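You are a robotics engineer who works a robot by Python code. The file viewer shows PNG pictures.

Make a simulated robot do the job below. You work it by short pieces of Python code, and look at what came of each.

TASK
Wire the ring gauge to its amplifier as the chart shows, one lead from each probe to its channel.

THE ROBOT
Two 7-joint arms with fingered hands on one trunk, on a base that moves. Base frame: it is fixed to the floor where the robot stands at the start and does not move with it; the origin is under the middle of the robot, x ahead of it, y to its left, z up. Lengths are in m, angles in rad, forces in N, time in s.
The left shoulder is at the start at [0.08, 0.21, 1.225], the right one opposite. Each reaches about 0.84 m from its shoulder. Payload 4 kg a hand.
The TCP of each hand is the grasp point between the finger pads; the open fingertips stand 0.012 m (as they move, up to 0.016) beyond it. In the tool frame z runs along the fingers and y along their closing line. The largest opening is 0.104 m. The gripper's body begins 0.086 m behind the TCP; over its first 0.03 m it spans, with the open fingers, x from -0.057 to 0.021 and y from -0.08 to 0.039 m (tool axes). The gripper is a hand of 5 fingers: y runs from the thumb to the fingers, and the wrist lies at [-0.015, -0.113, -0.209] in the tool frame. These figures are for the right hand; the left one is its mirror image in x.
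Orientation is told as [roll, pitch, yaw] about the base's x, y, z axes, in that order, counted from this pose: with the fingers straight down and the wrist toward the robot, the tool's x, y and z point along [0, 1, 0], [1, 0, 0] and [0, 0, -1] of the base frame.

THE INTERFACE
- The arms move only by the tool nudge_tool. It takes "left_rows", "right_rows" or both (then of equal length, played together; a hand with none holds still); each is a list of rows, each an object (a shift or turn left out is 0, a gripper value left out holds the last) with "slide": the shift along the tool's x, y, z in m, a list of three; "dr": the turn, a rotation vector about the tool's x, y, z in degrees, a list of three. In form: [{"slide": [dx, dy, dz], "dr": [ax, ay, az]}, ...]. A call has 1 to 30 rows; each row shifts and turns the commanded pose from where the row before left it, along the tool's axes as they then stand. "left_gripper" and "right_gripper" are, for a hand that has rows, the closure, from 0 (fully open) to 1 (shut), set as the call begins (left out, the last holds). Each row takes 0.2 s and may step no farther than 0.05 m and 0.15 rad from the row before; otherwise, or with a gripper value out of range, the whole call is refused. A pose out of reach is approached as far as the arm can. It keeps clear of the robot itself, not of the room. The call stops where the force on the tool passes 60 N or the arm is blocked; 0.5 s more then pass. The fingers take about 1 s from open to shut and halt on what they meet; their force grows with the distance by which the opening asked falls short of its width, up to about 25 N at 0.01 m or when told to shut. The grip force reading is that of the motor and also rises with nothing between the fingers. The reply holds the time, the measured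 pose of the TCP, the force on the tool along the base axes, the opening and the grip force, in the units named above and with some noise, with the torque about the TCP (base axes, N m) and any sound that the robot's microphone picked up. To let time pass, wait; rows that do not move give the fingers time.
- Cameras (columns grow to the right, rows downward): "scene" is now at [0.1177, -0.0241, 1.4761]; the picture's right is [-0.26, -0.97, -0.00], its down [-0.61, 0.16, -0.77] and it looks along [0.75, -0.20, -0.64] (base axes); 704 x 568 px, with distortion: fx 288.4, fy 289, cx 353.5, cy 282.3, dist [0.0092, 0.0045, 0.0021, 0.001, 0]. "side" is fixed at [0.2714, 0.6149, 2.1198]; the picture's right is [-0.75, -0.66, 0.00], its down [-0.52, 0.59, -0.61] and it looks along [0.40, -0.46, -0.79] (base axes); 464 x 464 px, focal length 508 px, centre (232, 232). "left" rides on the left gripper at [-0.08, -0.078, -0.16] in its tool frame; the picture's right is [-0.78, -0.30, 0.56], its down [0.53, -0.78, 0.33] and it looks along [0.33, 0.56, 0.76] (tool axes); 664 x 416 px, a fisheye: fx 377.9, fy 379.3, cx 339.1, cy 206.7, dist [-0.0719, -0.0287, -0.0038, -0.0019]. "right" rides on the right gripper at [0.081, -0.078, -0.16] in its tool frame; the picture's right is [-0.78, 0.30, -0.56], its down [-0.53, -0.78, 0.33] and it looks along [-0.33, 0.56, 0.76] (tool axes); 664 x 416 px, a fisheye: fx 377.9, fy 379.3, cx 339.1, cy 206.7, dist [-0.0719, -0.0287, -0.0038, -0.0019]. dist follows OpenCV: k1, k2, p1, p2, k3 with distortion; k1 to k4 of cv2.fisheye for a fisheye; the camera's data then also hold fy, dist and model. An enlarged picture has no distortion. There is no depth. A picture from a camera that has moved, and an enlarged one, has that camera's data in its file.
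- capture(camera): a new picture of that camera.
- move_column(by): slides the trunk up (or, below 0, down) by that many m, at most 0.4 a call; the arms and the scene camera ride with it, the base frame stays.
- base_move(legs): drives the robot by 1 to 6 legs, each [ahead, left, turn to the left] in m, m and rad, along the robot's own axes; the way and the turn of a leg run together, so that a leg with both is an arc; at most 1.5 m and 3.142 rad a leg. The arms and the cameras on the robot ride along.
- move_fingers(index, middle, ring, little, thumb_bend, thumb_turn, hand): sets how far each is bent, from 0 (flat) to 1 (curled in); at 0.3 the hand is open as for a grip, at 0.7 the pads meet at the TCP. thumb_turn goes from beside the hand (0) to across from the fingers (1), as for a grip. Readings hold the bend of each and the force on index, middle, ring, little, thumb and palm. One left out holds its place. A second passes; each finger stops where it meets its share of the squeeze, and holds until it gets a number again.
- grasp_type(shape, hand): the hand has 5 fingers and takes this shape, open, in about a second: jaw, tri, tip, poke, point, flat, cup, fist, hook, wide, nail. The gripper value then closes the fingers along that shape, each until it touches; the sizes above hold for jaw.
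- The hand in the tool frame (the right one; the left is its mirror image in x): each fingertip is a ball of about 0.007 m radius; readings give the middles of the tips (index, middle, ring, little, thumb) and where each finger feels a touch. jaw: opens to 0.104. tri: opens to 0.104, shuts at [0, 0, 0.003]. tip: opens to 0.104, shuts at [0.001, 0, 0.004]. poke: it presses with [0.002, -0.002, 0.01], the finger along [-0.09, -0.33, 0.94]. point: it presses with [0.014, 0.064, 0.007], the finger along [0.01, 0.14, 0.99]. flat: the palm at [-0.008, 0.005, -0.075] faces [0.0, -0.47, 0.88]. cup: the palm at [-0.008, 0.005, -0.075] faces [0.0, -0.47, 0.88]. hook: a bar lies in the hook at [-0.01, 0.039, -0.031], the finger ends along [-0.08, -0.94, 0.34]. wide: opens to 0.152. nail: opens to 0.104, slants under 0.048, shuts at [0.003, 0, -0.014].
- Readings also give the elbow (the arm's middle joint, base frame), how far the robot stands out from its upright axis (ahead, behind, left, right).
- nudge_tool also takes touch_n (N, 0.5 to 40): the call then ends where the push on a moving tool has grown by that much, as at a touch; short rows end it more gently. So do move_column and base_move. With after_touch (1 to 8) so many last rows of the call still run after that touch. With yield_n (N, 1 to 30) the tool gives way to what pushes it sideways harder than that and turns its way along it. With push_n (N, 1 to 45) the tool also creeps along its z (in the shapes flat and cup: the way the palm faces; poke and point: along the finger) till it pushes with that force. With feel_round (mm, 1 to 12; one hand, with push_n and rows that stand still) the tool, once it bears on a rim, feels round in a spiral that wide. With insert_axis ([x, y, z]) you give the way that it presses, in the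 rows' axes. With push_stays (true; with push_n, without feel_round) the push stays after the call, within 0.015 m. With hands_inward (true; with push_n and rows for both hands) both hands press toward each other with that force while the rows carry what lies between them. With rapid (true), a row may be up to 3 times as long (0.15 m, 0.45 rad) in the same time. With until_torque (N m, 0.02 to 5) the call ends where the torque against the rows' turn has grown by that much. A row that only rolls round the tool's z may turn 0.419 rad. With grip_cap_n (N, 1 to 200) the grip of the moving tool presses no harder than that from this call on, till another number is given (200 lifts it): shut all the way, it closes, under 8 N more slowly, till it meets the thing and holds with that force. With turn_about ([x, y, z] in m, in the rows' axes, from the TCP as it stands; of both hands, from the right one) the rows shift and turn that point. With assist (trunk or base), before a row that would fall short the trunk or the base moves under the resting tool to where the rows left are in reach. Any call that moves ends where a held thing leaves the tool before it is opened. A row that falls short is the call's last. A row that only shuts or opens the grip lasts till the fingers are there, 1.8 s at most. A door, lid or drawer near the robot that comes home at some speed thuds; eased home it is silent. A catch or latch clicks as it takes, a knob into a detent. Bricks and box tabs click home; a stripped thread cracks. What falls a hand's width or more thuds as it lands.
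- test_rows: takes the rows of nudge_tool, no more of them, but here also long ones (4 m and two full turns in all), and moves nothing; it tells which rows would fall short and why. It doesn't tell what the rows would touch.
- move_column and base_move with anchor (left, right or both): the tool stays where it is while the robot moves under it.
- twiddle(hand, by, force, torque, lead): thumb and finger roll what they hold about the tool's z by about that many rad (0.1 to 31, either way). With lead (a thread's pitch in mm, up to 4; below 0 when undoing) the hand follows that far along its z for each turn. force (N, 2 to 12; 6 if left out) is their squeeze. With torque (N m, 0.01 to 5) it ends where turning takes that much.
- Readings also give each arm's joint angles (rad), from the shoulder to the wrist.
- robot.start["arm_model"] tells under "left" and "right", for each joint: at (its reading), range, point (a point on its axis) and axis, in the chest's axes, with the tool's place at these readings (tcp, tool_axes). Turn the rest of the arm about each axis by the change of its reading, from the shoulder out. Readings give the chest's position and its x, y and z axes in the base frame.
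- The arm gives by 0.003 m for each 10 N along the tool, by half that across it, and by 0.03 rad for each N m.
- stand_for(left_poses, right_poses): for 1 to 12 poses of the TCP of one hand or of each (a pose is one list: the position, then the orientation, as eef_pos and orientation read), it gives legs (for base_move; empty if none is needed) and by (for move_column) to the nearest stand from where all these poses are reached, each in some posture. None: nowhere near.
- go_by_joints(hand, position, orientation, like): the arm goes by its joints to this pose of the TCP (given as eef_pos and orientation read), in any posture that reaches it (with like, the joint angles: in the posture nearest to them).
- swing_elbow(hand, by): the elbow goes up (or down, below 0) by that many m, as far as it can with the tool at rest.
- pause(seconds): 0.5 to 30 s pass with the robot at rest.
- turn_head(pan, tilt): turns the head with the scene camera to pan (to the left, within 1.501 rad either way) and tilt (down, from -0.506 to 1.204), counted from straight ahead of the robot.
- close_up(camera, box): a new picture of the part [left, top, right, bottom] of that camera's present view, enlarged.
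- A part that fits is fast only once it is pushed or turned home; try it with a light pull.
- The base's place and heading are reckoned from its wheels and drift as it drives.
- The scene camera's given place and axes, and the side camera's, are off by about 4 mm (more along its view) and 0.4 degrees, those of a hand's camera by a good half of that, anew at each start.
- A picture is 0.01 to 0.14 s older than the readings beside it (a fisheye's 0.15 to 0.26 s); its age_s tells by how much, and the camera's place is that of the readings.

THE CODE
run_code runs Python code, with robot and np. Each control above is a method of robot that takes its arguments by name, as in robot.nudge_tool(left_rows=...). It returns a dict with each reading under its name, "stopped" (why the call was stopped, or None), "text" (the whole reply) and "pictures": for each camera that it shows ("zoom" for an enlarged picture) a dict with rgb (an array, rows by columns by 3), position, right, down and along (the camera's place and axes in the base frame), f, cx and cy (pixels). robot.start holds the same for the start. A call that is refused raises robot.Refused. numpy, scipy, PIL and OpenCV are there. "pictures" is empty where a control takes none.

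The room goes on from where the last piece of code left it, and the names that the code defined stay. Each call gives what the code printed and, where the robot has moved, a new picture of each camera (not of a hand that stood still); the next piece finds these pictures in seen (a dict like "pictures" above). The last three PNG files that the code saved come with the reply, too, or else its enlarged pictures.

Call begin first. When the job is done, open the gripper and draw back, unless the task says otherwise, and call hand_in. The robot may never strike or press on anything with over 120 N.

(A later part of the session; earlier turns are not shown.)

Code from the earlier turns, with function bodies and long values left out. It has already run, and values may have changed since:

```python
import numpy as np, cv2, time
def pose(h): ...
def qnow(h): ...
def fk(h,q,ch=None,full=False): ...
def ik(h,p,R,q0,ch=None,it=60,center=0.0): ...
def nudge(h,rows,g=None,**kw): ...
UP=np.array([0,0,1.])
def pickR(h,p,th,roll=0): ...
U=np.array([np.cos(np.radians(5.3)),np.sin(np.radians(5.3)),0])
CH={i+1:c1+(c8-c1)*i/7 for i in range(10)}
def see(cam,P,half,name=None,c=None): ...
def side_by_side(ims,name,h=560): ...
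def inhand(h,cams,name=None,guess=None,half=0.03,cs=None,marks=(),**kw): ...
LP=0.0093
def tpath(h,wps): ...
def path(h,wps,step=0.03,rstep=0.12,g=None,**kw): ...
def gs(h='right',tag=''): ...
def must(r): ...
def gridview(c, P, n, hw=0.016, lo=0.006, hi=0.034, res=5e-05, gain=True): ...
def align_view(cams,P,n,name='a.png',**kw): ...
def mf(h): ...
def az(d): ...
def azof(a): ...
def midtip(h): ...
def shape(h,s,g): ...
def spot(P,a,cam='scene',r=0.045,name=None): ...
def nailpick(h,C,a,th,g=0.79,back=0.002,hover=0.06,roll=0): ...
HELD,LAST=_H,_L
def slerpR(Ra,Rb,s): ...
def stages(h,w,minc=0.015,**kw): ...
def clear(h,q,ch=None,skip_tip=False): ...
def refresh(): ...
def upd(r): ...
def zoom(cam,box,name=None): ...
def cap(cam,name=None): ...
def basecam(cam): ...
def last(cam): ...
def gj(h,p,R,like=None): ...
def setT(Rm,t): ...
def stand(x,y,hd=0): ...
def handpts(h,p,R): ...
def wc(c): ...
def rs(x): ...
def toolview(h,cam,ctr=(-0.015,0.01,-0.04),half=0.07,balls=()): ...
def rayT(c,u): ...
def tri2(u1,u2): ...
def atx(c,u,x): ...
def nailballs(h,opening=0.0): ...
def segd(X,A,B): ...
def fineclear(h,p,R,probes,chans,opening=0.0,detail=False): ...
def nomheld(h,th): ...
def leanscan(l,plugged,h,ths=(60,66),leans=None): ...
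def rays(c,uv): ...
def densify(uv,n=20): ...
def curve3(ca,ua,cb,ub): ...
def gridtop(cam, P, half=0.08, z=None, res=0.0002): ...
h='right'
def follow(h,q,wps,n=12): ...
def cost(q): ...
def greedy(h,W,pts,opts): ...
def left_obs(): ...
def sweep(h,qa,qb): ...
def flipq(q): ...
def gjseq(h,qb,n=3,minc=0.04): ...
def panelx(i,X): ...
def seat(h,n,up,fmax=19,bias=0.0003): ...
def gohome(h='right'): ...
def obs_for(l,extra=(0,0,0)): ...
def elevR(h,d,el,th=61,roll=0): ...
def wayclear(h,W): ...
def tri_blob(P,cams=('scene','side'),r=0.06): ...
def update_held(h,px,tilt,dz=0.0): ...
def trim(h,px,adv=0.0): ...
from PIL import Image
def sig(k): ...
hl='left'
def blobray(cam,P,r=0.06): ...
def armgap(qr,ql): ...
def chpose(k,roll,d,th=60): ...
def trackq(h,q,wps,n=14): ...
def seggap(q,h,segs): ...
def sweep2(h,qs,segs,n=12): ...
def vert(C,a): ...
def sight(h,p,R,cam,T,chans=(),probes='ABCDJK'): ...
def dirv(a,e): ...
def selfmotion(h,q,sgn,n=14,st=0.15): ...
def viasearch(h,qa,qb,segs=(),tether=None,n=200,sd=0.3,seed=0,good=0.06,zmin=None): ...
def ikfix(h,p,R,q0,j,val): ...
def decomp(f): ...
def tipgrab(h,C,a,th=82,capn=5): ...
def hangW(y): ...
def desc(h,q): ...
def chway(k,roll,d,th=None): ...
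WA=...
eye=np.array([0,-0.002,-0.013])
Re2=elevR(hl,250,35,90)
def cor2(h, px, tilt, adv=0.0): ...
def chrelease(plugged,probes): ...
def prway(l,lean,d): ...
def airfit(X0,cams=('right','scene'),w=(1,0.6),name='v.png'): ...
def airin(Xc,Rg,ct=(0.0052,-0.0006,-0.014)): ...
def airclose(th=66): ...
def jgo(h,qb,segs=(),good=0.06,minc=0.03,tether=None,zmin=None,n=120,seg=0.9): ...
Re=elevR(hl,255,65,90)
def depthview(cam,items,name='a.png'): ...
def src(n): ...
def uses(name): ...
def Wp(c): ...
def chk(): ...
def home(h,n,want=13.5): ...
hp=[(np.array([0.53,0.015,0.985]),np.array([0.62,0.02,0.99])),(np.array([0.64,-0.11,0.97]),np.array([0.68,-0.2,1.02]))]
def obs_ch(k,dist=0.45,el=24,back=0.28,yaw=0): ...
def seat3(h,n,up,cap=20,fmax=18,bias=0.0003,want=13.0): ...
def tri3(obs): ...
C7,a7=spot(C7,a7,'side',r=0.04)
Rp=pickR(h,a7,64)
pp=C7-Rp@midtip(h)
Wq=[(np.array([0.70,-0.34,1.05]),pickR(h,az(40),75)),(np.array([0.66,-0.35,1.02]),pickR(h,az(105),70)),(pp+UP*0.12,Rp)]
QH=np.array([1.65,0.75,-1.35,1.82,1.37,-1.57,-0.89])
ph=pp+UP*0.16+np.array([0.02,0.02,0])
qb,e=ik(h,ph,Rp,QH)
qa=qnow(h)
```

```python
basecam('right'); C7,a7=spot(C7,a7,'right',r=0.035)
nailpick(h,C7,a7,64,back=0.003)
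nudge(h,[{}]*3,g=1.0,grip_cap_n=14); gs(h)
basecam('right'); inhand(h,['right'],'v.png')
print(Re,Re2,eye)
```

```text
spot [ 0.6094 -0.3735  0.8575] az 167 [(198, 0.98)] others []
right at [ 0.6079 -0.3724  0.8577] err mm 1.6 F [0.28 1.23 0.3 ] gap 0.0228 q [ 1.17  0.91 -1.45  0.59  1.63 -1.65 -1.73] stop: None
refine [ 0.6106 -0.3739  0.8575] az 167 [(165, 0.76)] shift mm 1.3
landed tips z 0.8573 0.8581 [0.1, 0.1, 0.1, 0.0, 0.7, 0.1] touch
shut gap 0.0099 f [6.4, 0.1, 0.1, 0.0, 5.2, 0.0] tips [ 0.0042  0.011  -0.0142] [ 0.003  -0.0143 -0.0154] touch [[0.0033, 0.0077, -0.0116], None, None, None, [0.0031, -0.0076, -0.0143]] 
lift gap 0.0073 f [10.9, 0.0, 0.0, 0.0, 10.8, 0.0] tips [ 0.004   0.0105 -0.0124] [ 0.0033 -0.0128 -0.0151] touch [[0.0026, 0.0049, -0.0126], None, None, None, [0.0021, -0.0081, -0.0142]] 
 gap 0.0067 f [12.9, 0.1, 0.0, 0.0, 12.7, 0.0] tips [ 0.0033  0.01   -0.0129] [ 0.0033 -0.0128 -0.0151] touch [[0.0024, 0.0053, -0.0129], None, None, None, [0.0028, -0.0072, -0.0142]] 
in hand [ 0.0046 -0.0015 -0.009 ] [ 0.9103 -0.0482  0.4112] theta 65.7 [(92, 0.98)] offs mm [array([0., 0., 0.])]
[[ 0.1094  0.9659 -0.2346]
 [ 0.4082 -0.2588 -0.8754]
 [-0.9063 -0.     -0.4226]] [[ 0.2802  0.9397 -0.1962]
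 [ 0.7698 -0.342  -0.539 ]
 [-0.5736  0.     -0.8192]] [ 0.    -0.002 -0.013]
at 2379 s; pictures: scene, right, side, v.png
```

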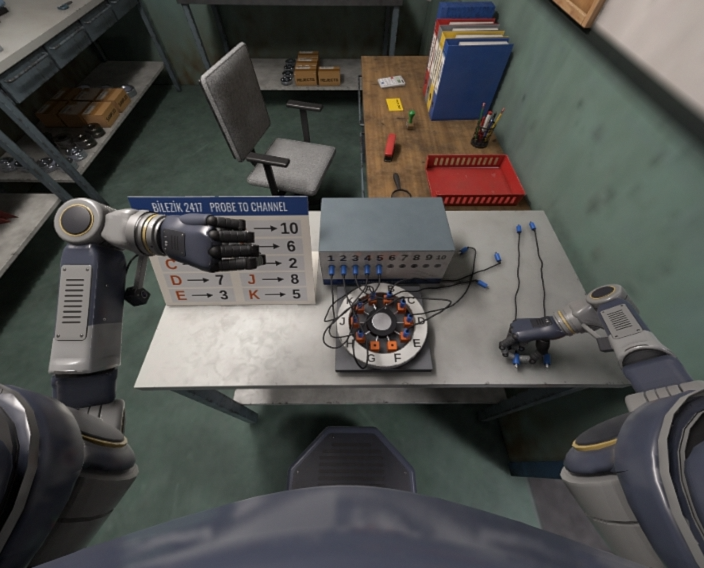

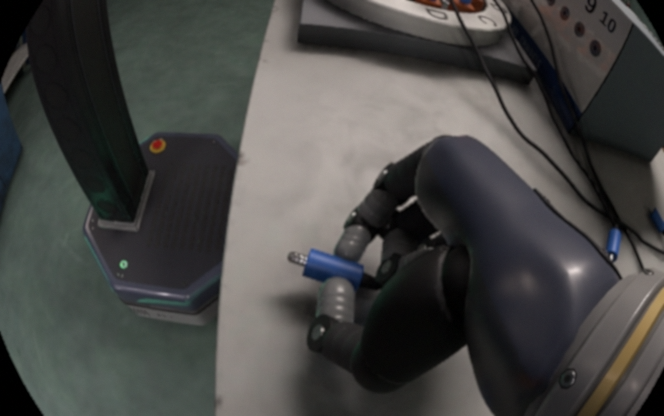

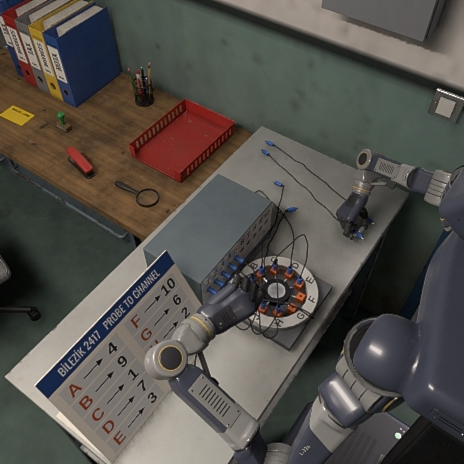

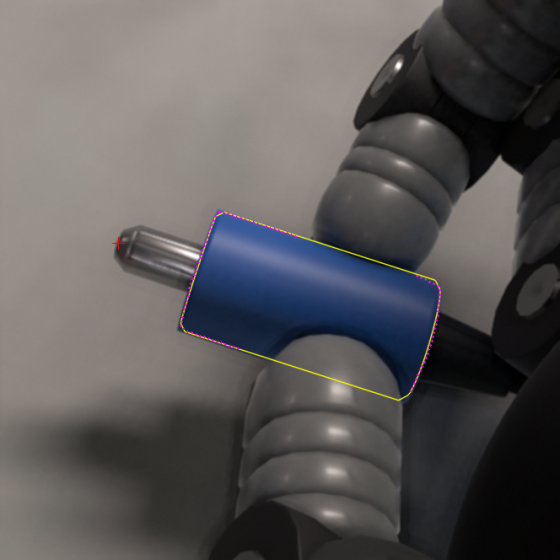

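```python
Pe=np.array([0.637,0.144,1.10])
pw=Pe+Re[:,2]*0.026-Re[:,2]*0.16
qw,e=ik(hl,pw,Re,np.array([1.53,0.64,-1.61,2.15,1.2,-1.29,0.27])); print(pw,qw,e,clear(hl,qw),qnow(hl))
jgo(hl,qw,hp); shape(hl,'tip',0.4)
stages(h,hangW(-0.39)); gs(h)
basecam('side'); Image.fromarray(see('side',np.array([1.03,-0.40,1.05]),0.35)['rgb']).save('a.png')
```

```text
[0.6684 0.2613 1.1566] [ 1.3041  0.829  -1.1413  1.4689  1.9359 -1.4317  0.0363] 8.140075073336233e-06 (0.115, 'chart', 3) [ 1.152  0.675 -0.951  1.703  2.185 -1.703 -1.925]
via [ 1.23  0.75 -1.05  1.59  2.06 -1.57 -0.94] 0.060 [((0.174, 'chart', 3), np.float64(0.466), 0.258), ((0.115, 'chart', 3), np.float64(0.508), 0.26)]
left gj [0.6252 0.1972 1.1923] q [ 1.36  1.14 -1.53  1.64  2.59 -1.32 -1.76] elbow [0.319 0.498 1.231] stop None
  off plan ((0.174, 'chart', 3), np.float64(0.49), 0.259)
left gj [0.6334 0.2156 1.1763] q [ 1.36  1.   -1.4   1.59  2.35 -1.35 -1.1 ] elbow [0.315 0.475 1.19 ] stop None
  off plan ((0.139, 'chart', 3), np.float64(0.513), 0.26)
left gj [0.6469 0.236  1.1659] q [ 1.38  1.02 -1.42  1.53  2.29 -1.29 -0.59] elbow [0.311 0.477 1.196] stop None
  off plan ((0.116, 'chart', 3), np.float64(0.518), 0.269)
left gj [0.669  0.2598 1.1573] q [ 1.37  0.96 -1.33  1.48  2.1  -1.31 -0.02] elbow [0.308 0.467 1.18 ] stop None
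right at [ 0.6602 -0.3689  0.9996] err mm 1.2 F [0.7  0.07 0.  ] gap 0.0073 q [ 1.5   0.93 -1.26  1.02  1.78 -1.59 -0.78] stop: None
   clear (0.076, 'wall', 8)
right at [ 0.7596 -0.3847  1.1699] err mm 0.5 F [-0.69 -0.17 -0.1 ] gap 0.0073 q [ 1.61  0.96 -1.1   1.36  1.85 -1.18  0.15] stop: None
   clear (0.066, 'cab', 8)
right at [ 0.9005 -0.3882  1.2809] err mm 2.1 F [-0.99 -0.2   0.1 ] gap 0.0064 q [ 1.38  1.1  -1.11  1.44  1.36 -0.58  1.06] stop: None
   clear (0.065, 'cab', 8)
right at [ 1.0282 -0.3915  1.3691] err mm 2.5 F [-0.3  -0.03 -0.6 ] gap 0.0065 q [ 0.91  1.23 -0.86  1.09  0.62 -0.48  1.76] stop: None
   clear (0.062, 'cab', 0)
 gap 0.0065 f [9.5, 0.0, 0.0, 0.1, 9.3, 0.0] tips [ 0.003   0.0099 -0.0127] [ 0.0039 -0.0129 -0.0148] touch [[0.0035, 0.0057, -0.0131], None, None, None, [0.0028, -0.0081, -0.0128]]
at 2397 s; pictures: scene, right, left, side, a.png
```

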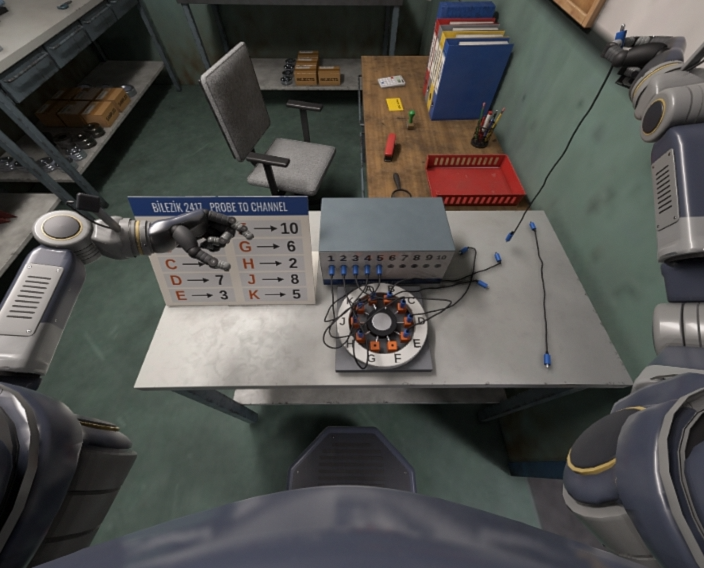

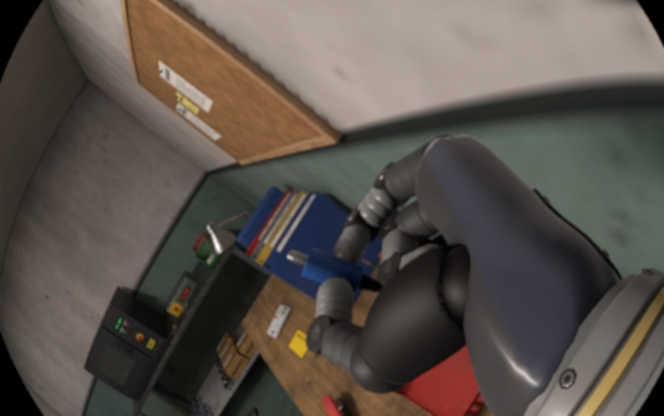

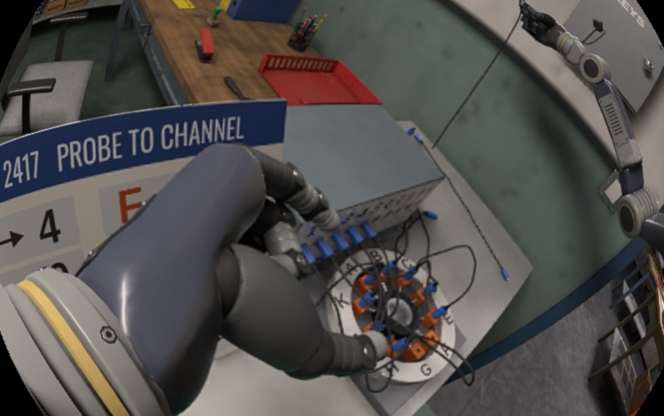

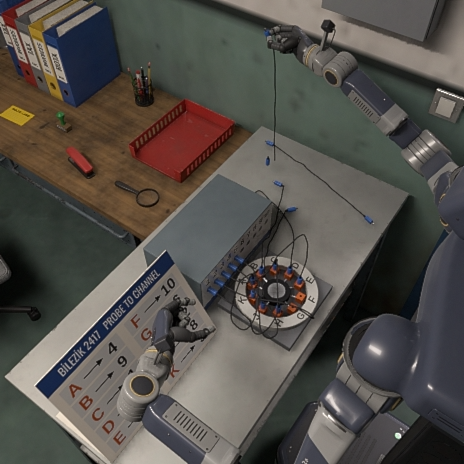

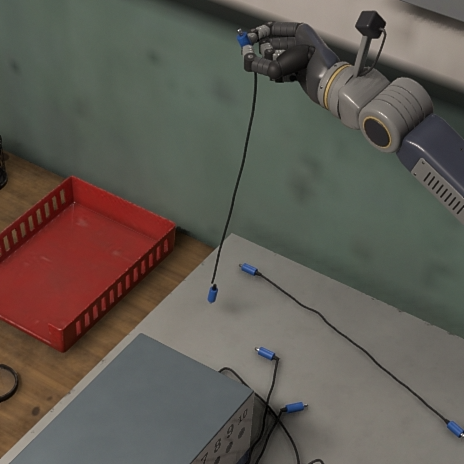

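```python
WA2=WA[:3]+[(WA[3][0]+UP*0.03,WA[3][1])]
stages(h,WA2); gs(h); upd(robot.pause(seconds=3))
p,R=pose(h); basecam('scene'); basecam('left')
X=tri_blob(np.array([0.637,0.144,0.985]),('scene','left'),r=0.07)
print(p, X, R@HELD[h][0]+p)
side_by_side([see('scene',np.array([0.637,0.144,1.1]),0.15)['rgb'],see('left',np.array([0.637,0.144,1.1]),0.12)['rgb']],'a.png')
```

```text
right at [ 0.9706 -0.3293  1.5213] err mm 1.6 F [ 0.68  0.27 -0.1 ] gap 0.0071 q [ 0.99  1.52 -0.8   1.18  1.2  -0.71  1.5 ] stop: None
   clear (0.098, 'cab', 7)
right at [ 0.7995 -0.0809  1.5304] err mm 1.1 F [-0.37 -0.34  0.  ] gap 0.007 q [ 0.95  1.46 -0.76  1.72  1.49 -0.85  1.59] stop: None
   clear (0.13, 'cab', 6)
right at [0.6452 0.1502 1.4995] err mm 0.6 F [ 0.44 -0.36 -0.9 ] gap 0.007 q [ 0.51  1.57 -0.95  1.96  1.13 -0.78  2.09] stop: None
   clear (0.178, 'cab', 6)
right at [0.6358 0.159  1.4615] err mm 2.0 F [ 0.23 -0.28 -0.8 ] gap 0.007 q [ 0.51  1.49 -1.04  2.    1.07 -0.71  2.08] stop: None
   clear (0.179, 'cab', 6)
 gap 0.007 f [6.9, 0.1, 0.1, 0.0, 6.9, 0.0] tips [ 0.003   0.0099 -0.0127] [ 0.0044 -0.013  -0.0148] touch [[0.003, 0.0062, -0.0113], None, None, None, [0.0032, -0.0077, -0.0133]] 
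blob [0.6206 0.1449 1.0106] miss mm [np.float64(7.0), np.float64(7.0)]
[0.6359 0.159  1.4614] [0.6206 0.1449 1.0106] [0.6366 0.1503 1.4669]
at 2421 s; pictures: scene, right, side, a.png
```

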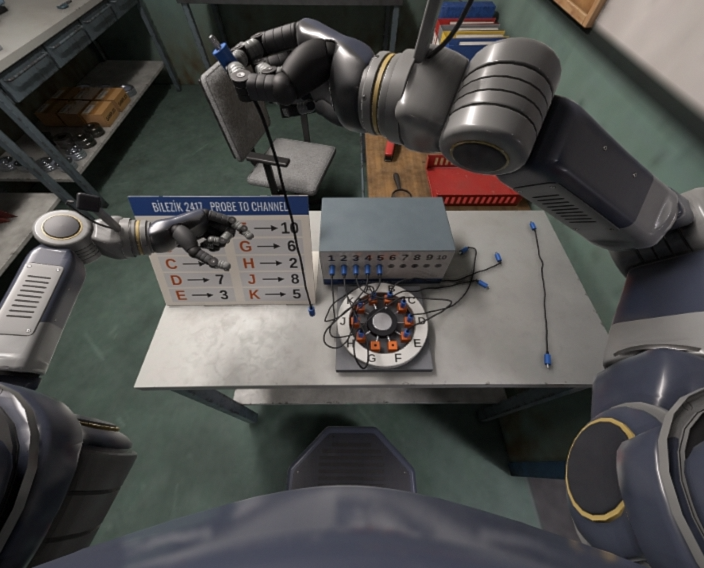

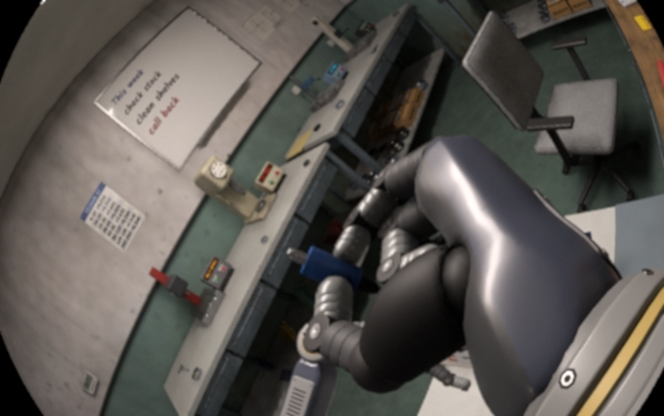

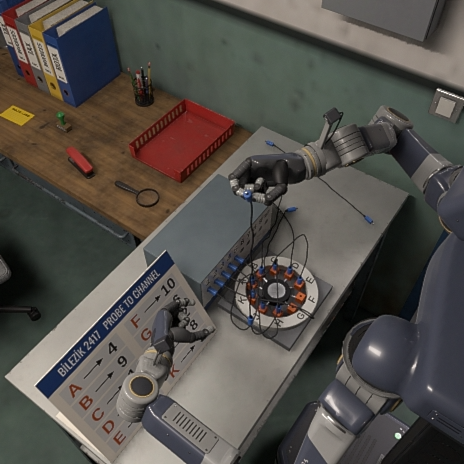

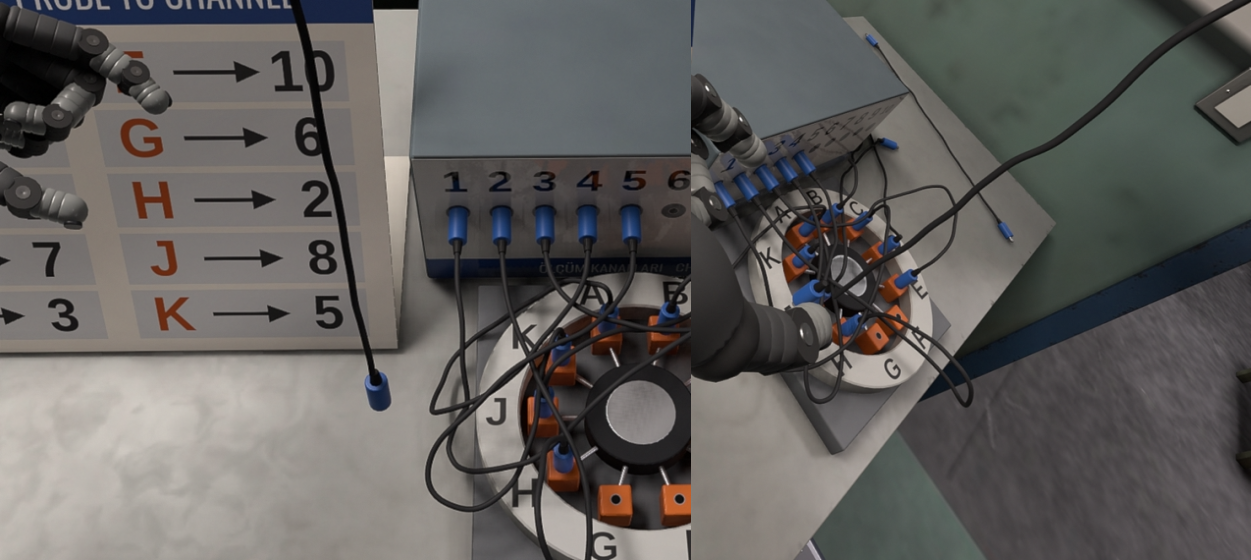

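```python
nudge(h,[{}]*2,g=1.0,grip_cap_n=20); gs(h)
Pe=np.array([0.637,0.146,1.125]); pin=Pe+Re[:,2]*0.026
must(path(hl,[(pin-Re[:,2]*0.08,Re),(pin,Re)],step=0.012,touch_n=3))
upd(robot.pause(seconds=1.0)); basecam('scene'); basecam('left'); basecam('side')
side_by_side([see('scene',Pe,0.07)['rgb'],see('left',Pe,0.07)['rgb'],see('side',Pe,0.07)['rgb']],'a.png')
```

```text
gap 0.006 f [9.3, 0.0, 0.1, 0.1, 9.4, 0.0] tips [ 0.004   0.0093 -0.0129] [ 0.0035 -0.0129 -0.0157] touch [[0.0024, 0.0052, -0.011], None, None, None, [0.0027, -0.0079, -0.0123]] 
left at [0.6313 0.1219 1.1179] err mm 4.1 F [ 0.51 -0.05 -0.1 ] gap 0.0619 q [ 1.47  0.73 -1.64  1.82  1.79 -1.01  0.14] stop: None
at 2432 s; pictures: scene, left, side, a.png
```

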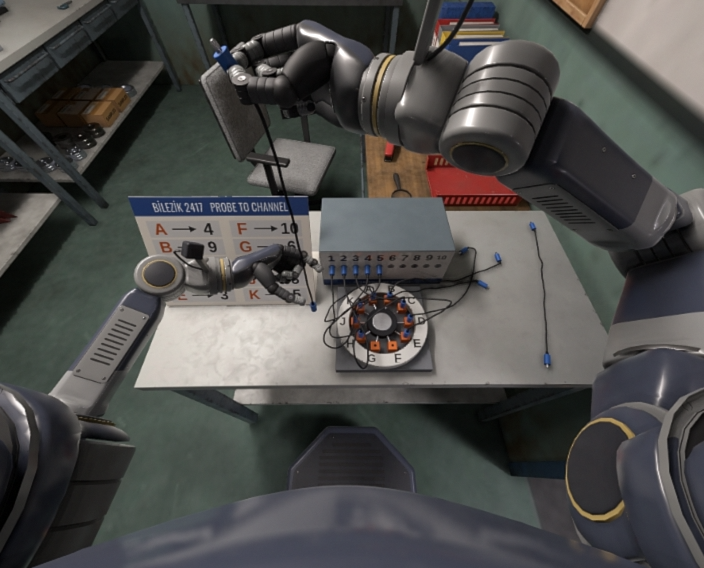

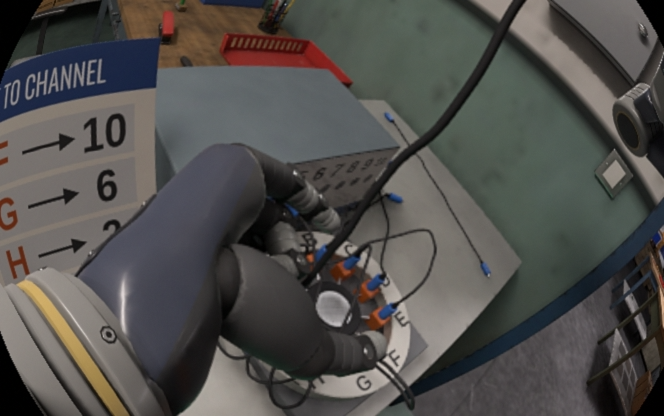

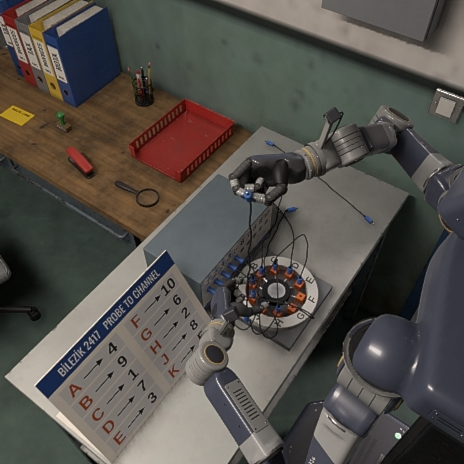

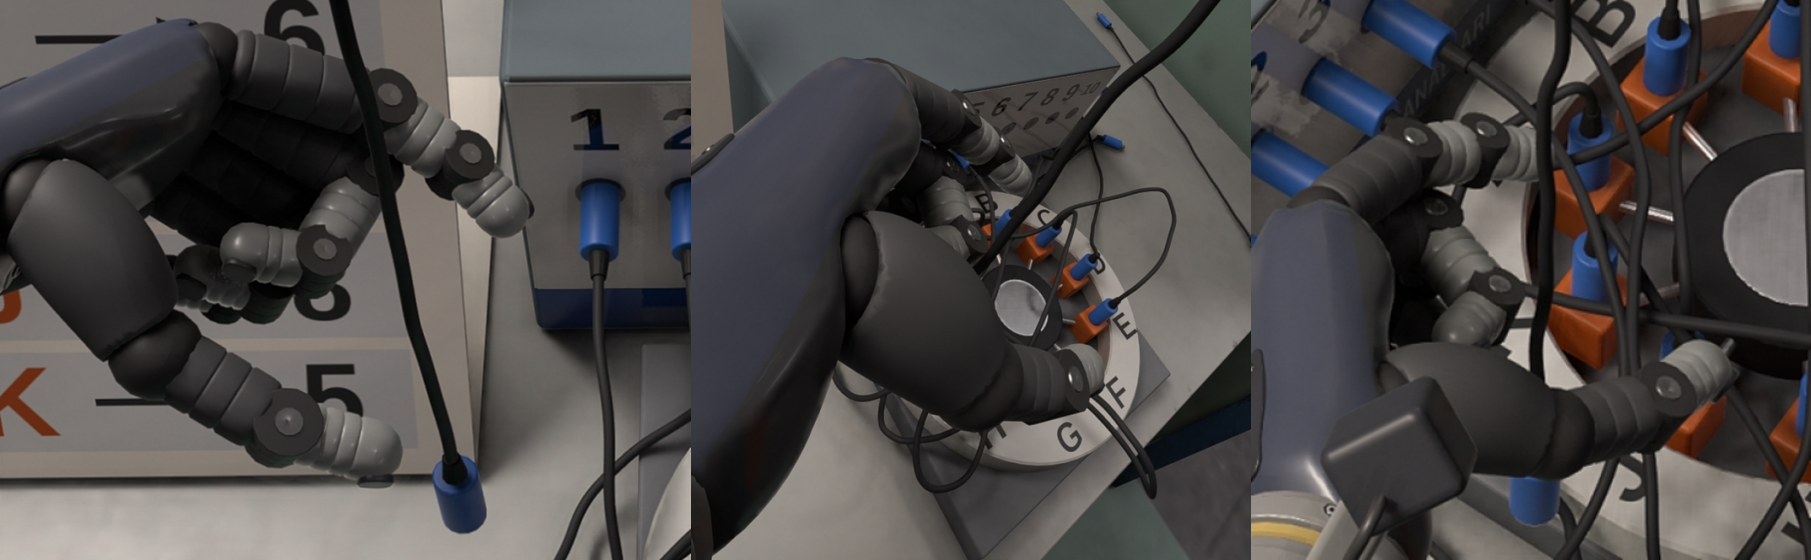

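```python
nudge(hl,[{}]*8,g=1.0,grip_cap_n=6); gs(hl)
upd(robot.pause(seconds=0.5)); basecam('scene'); basecam('left'); basecam('side')
side_by_side([see('scene',Pe,0.06)['rgb'],see('left',Pe,0.05)['rgb'],see('side',Pe,0.06)['rgb']],'a.png')
```

```text
gap 0.0 f [0.1, 0.0, 0.2, 0.0, 0.0, 0.0] tips [-0.002   0.0039  0.0043] [ 0.0004 -0.0052  0.0036] touch None
at 2437 s; pictures: scene, left, side, a.png
```

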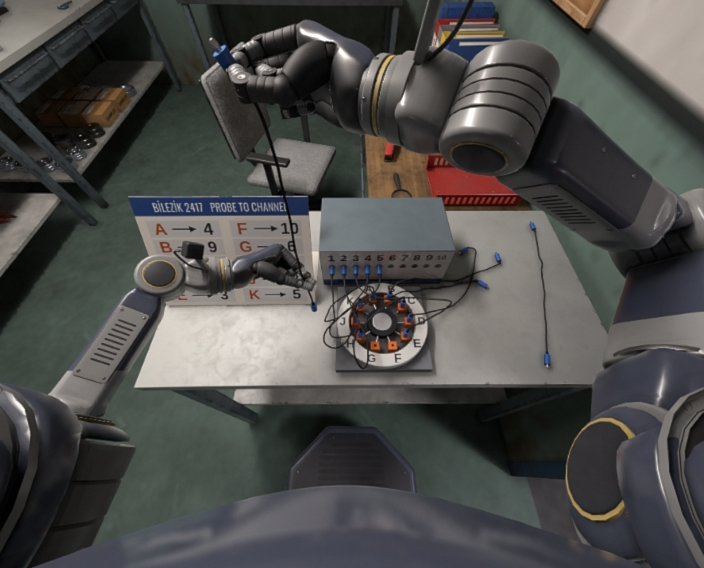

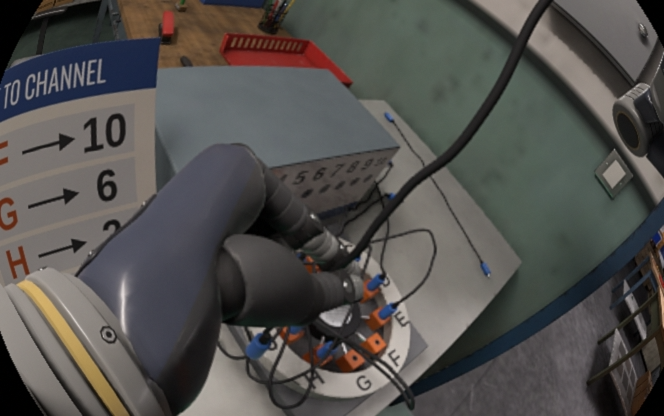

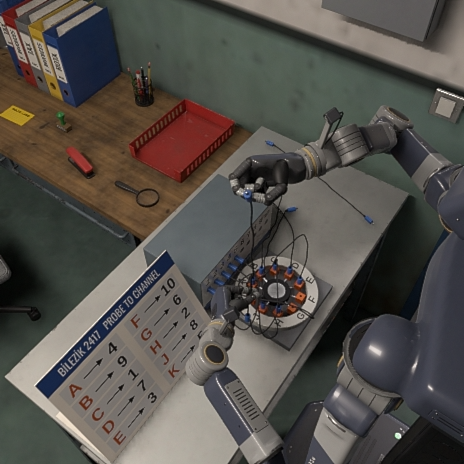

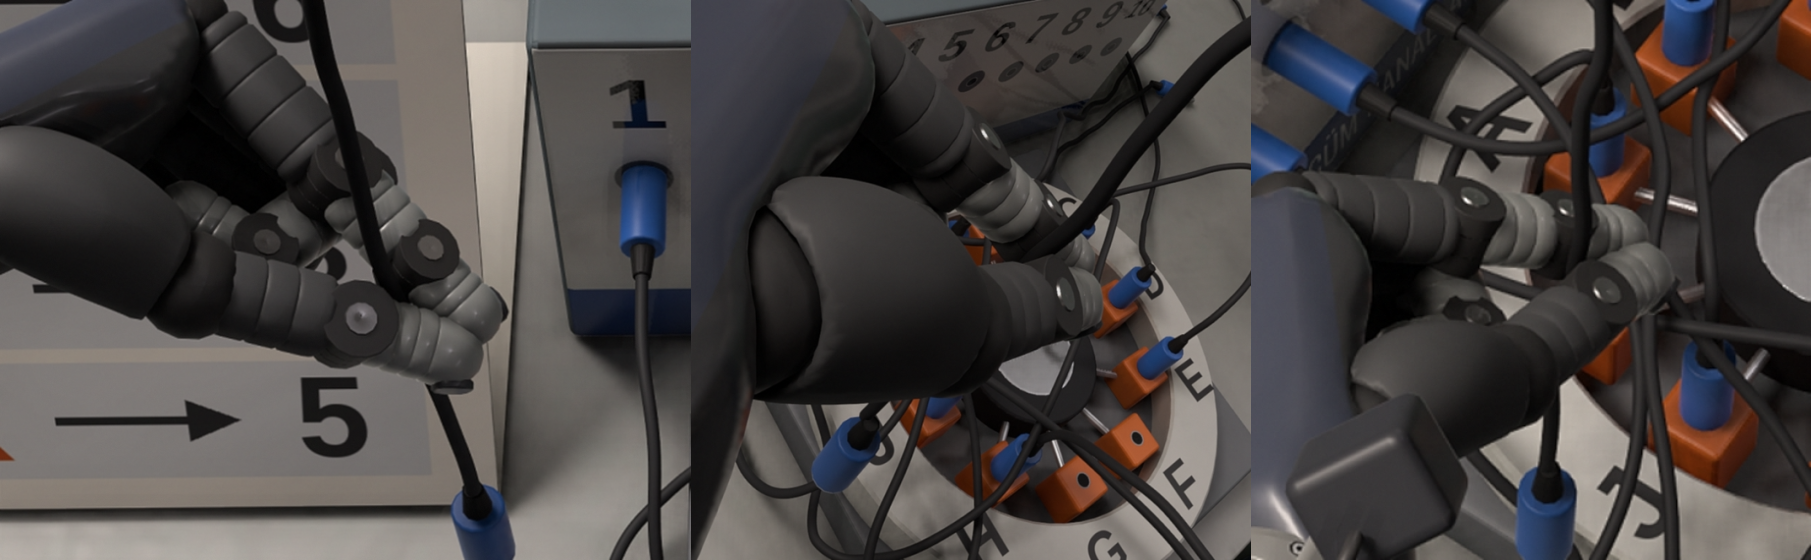

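```python
p,R=pose(h); must(path(h,[(p+np.array([0.005,-0.02,-0.012]),R)],step=0.01))
p,R=pose(hl); E_=p+R@eye
must(path(hl,[(E_-Re2@eye,Re2)],step=0.01,rstep=0.08,touch_n=3))
p6,R6=chway(6,30,0.012); p,R=pose(h)
Wq=[(np.array([0.68,0.02,1.40]),slerpR(R,R6,0.3)),(np.array([0.725,-0.05,1.27]),slerpR(R,R6,0.65)),(np.array([0.74,-0.055,1.13]),R6)]
print(E_,[np.round(np.linalg.norm(w[0]-E_),3) for w in Wq+[(p6,R6)]],tpath(h,Wq+[(p6,R6)]),wayclear(h,Wq),trackq(h,qnow(h),Wq+[(p6,R6)]))
tq=trackq(h,qnow(h),Wq+[(p6,R6)])[0]
if tq is not None: print([armgap(q,qnow(hl)) for q in tq])
```

```text
right at [0.6394 0.1399 1.4492] err mm 2.0 F [-0.26 -0.43  0.2 ] gap 0.006 q [ 0.59  1.44 -1.05  2.04  1.12 -0.68  2.  ] stop: None
left at [0.6315 0.1264 1.1107] err mm 2.1 F [ 1.42 -0.16 -0.1 ] gap 0.0 q [ 1.25  1.03 -1.6   2.02  1.39 -0.97  0.44] stop: None
[0.6326 0.1338 1.1234] [np.float64(0.303), np.float64(0.253), np.float64(0.217), np.float64(0.3)] every row is in reach [(0.36, 'cab'), (0.32, 'amp'), (0.22, 'amp')] ([array([ 0.78,  1.33, -0.81,  2.16,  1.22, -1.3 ,  2.16]), array([ 0.88,  1.43, -1.14,  2.13,  1.11, -1.52,  2.55]), array([ 0.55,  1.33, -1.41,  1.81,  1.01, -1.82,  2.97]), array([ 0.44,  0.58, -1.14,  1.44,  0.2 , -1.56,  2.51])], 0.03)
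[np.float64(0.218), np.float64(0.239), np.float64(0.167), np.float64(0.125)]
at 2442 s; pictures: scene, right, left, side
```

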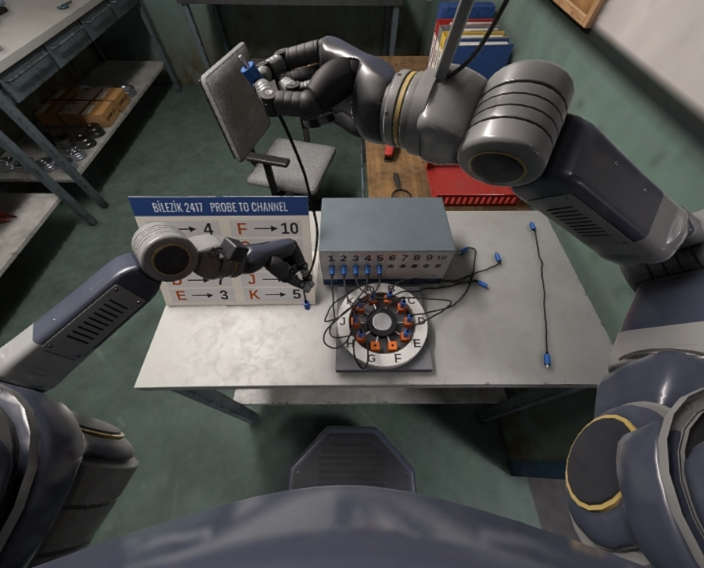

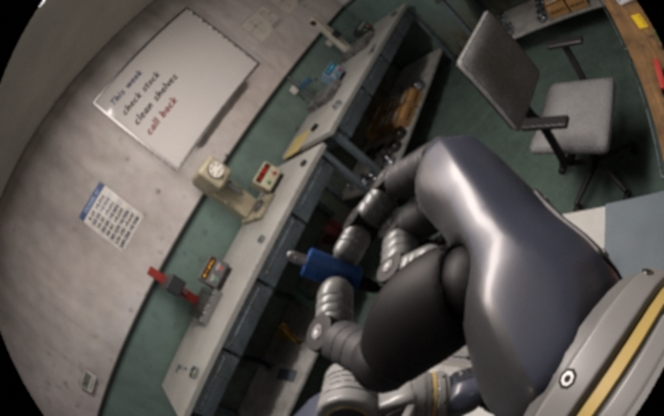

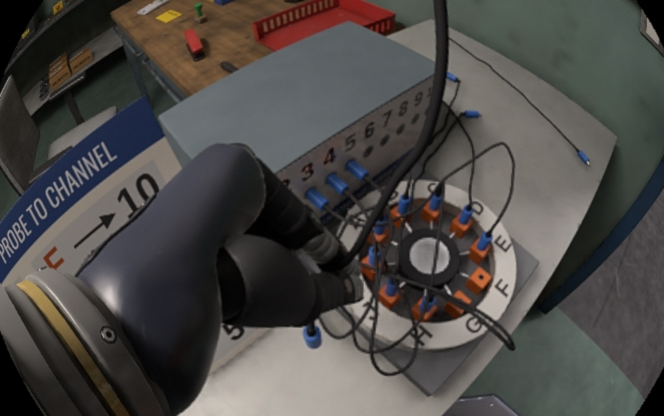

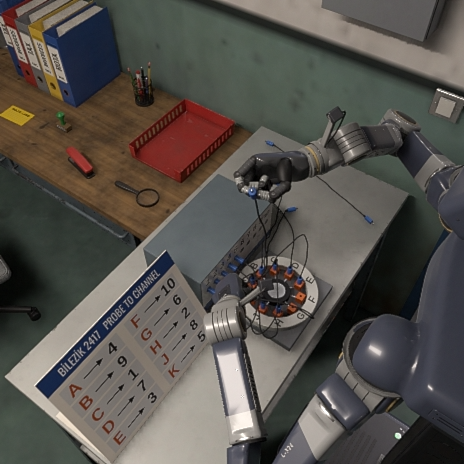

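```python
must(path(h,Wq,step=0.02,touch_n=3)); gs(h)
p,R=pose(hl); must(path(hl,[(p+np.array([-0.005,-0.025,-0.01]),R)],step=0.01,touch_n=3))
basecam('right'); inhand(h,['right'],'v.png')
p6,R6=chway(6,30,0.013)
must(path(h,[(p6+UP*0.1-U*0.015,R6),(p6+UP*0.04,R6)],step=0.012,touch_n=3)); gs(h)
for c_ in ('left','right','side','scene'): basecam(c_)
align_view(['right','side','left'],CH[6]+UP*0.04,-U)
```

```text
right at [ 0.74   -0.0545  1.1296] err mm 0.6 F [-0.56 -0.46 -1.  ] gap 0.0059 q [ 0.56  1.4  -1.47  1.82  1.07 -1.76  3.02] stop: None
 gap 0.0059 f [9.7, 0.1, 0.0, 0.0, 9.1, 0.0] tips [ 0.0026  0.0093 -0.0131] [ 0.0035 -0.0129 -0.0157] touch [[0.0026, 0.0048, -0.0109], None, None, None, [0.003, -0.0083, -0.0128]] 
left at [0.6252 0.1009 1.1017] err mm 2.0 F [ 0.38 -0.77  0.3 ] gap 0.0 q [ 1.21  1.   -1.66  2.05  1.28 -0.93  0.52] stop: None
in hand [ 0.0042 -0.0019 -0.007 ] [ 0.9596 -0.061   0.2746] theta 74.0 [(94, 0.8)] offs mm [array([0., 0., 0.])]
right at [ 0.7724 -0.0506  0.9774] err mm 1.8 F [ 0.92 -0.11 -0.5 ] gap 0.006 q [ 0.5   1.18 -1.68  1.46  0.95 -1.45  2.8 ] stop: None
 gap 0.006 f [8.2, 0.0, 0.0, 0.0, 7.9, 0.0] tips [ 0.0046  0.0094 -0.0129] [ 0.0037 -0.0132 -0.0149] touch [[0.0045, 0.0049, -0.0108], None, None, None, [0.0047, -0.0082, -0.0126]] 
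panel width 641 20 px/mm; e [array([-0.1013,  0.9888,  0.1096]), array([-0.0864,  0.8431, -0.5307]), array([-0.0807,  0.7881, -0.6103])]
at 2471 s; pictures: scene, right, left, side, v.png, a.png
```

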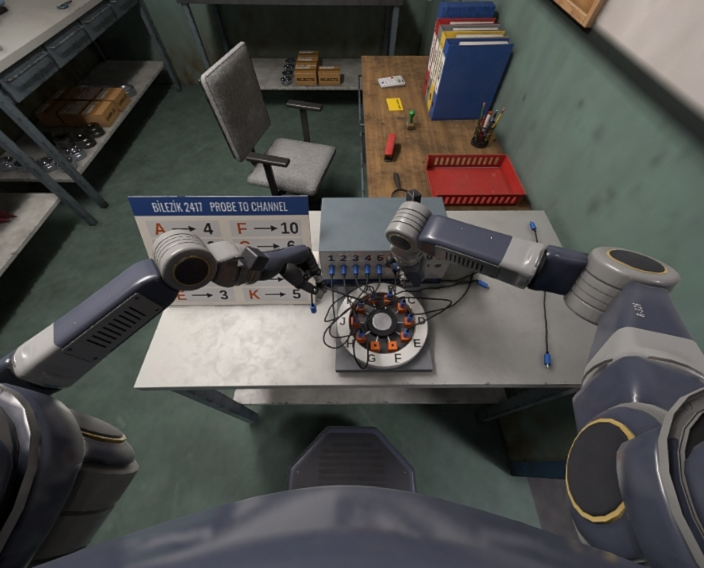

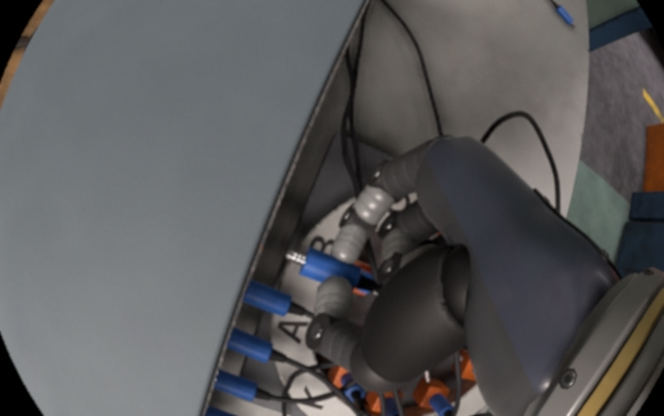

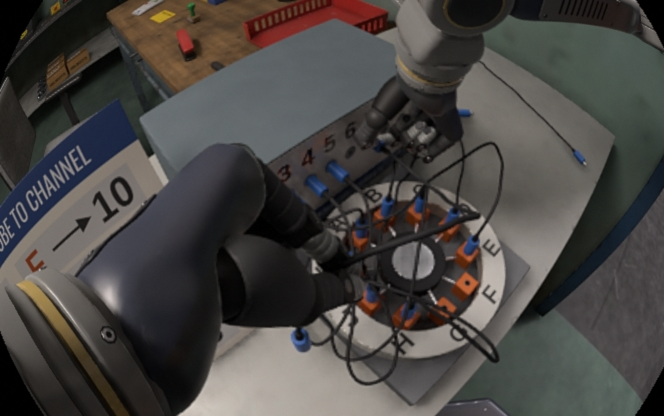

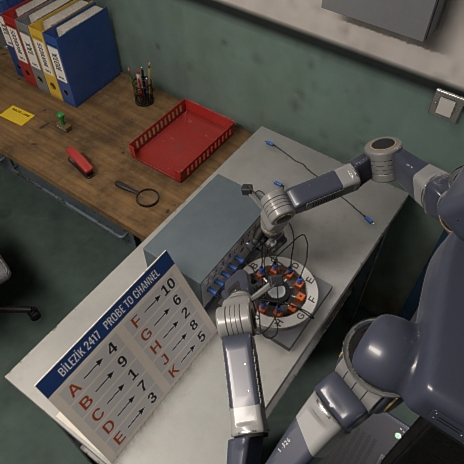

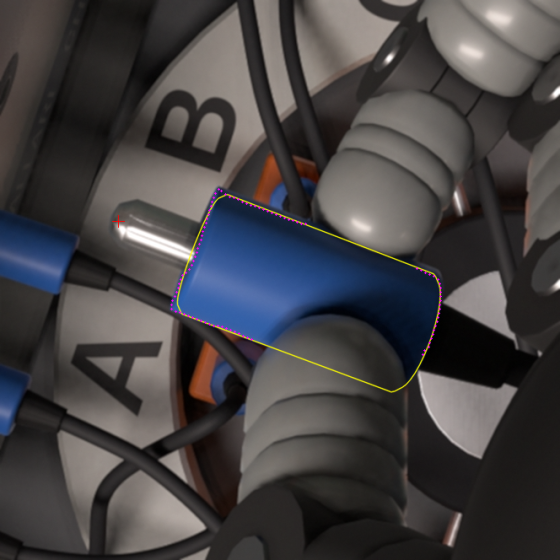

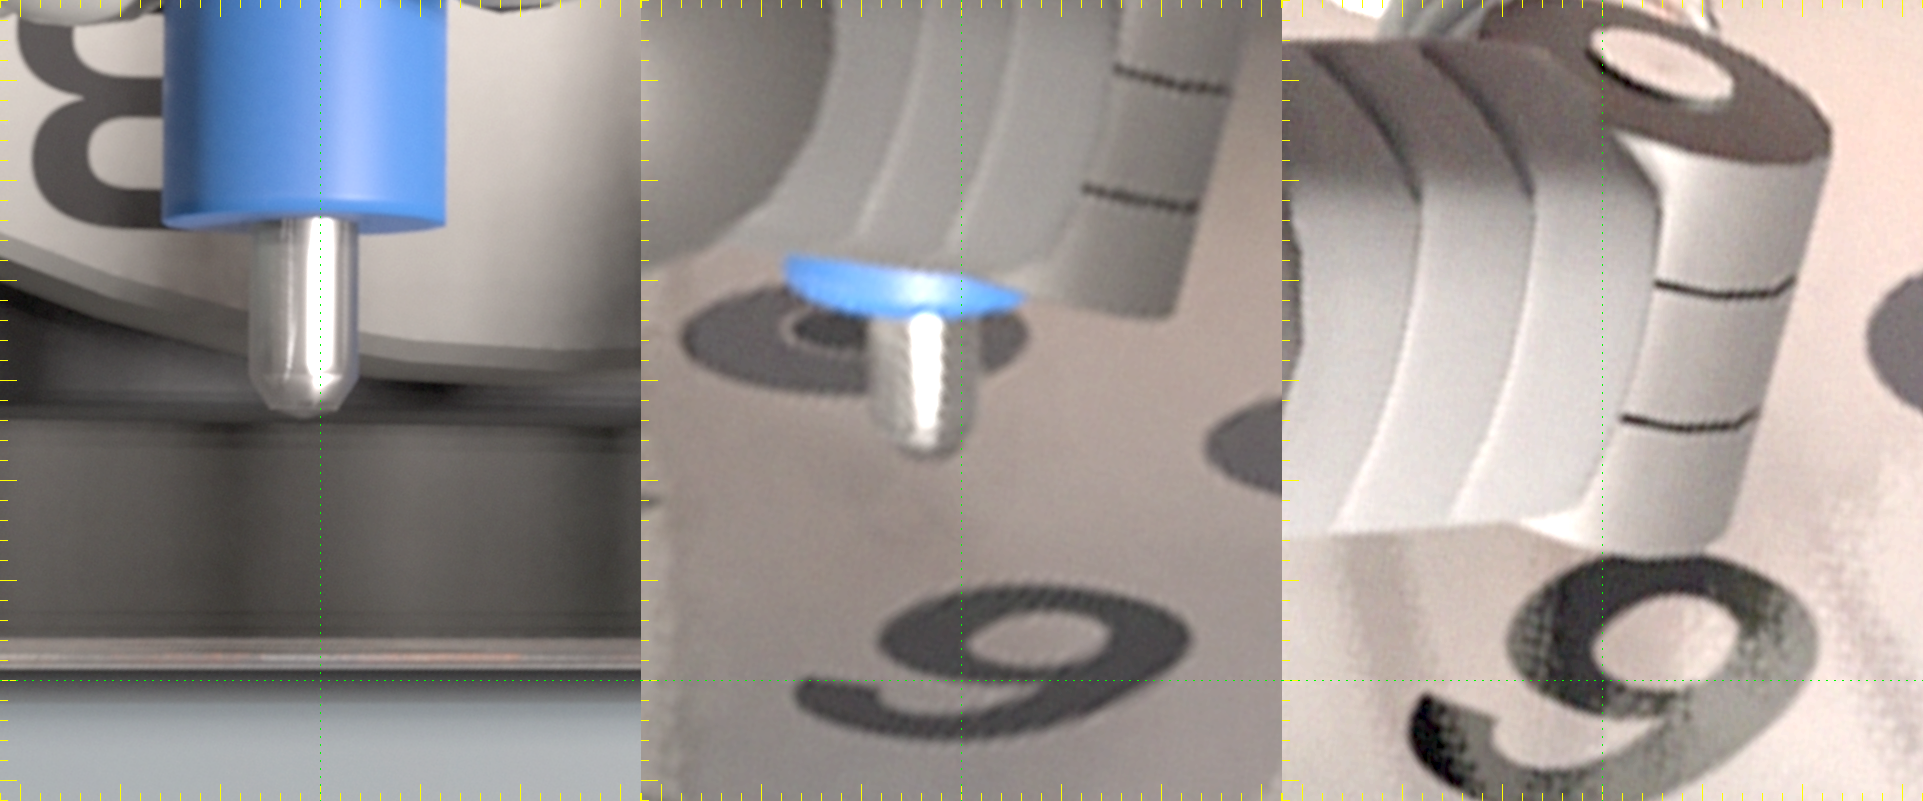

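```python
nudge(h,[{}]*3,g=1.0,grip_cap_n=200); gs(h)
p6,R6=chway(6,30,0.011)
must(path(h,[(p6+UP*0.01,R6),(p6,R6)],step=0.005,touch_n=3)); gs(h); print(mf(h))
for c_ in ('left','right','side','scene'): basecam(c_)
align_view(['right','side','scene'],CH[6],-U)
c5=see('right',CH[5]-U*0.013,0.028); Image.fromarray(gridview(c5,CH[5],-U)[0]).save('b.png')
```

```text
gap 0.0059 f [9.6, 0.0, 0.0, 0.0, 9.8, 0.1] tips [ 0.0028  0.0087 -0.0137] [ 0.0037 -0.0132 -0.0149] touch [[0.0044, 0.005, -0.0111], None, None, None, [0.0037, -0.0073, -0.0118]] 
right at [ 0.7755 -0.0527  0.9352] err mm 1.6 F [0.29 0.13 0.4 ] gap 0.0049 q [ 0.48  1.11 -1.72  1.36  0.9  -1.37  2.77] stop: None
 gap 0.0049 f [10.7, 0.0, 0.0, 0.1, 11.1, 0.0] tips [ 0.0041  0.0092 -0.0123] [ 0.0031 -0.0127 -0.015 ] touch [[0.0036, 0.0046, -0.0109], None, None, None, [0.0033, -0.0091, -0.0107]] 
[0.29 0.13 0.4 ]
panel width 641 20 px/mm; e [array([-0.1011,  0.9872,  0.1231]), array([-0.0872,  0.8511, -0.5177]), array([-0.1004,  0.9802, -0.1705])]
at 2476 s; pictures: scene, right, side, a.png, b.png
```

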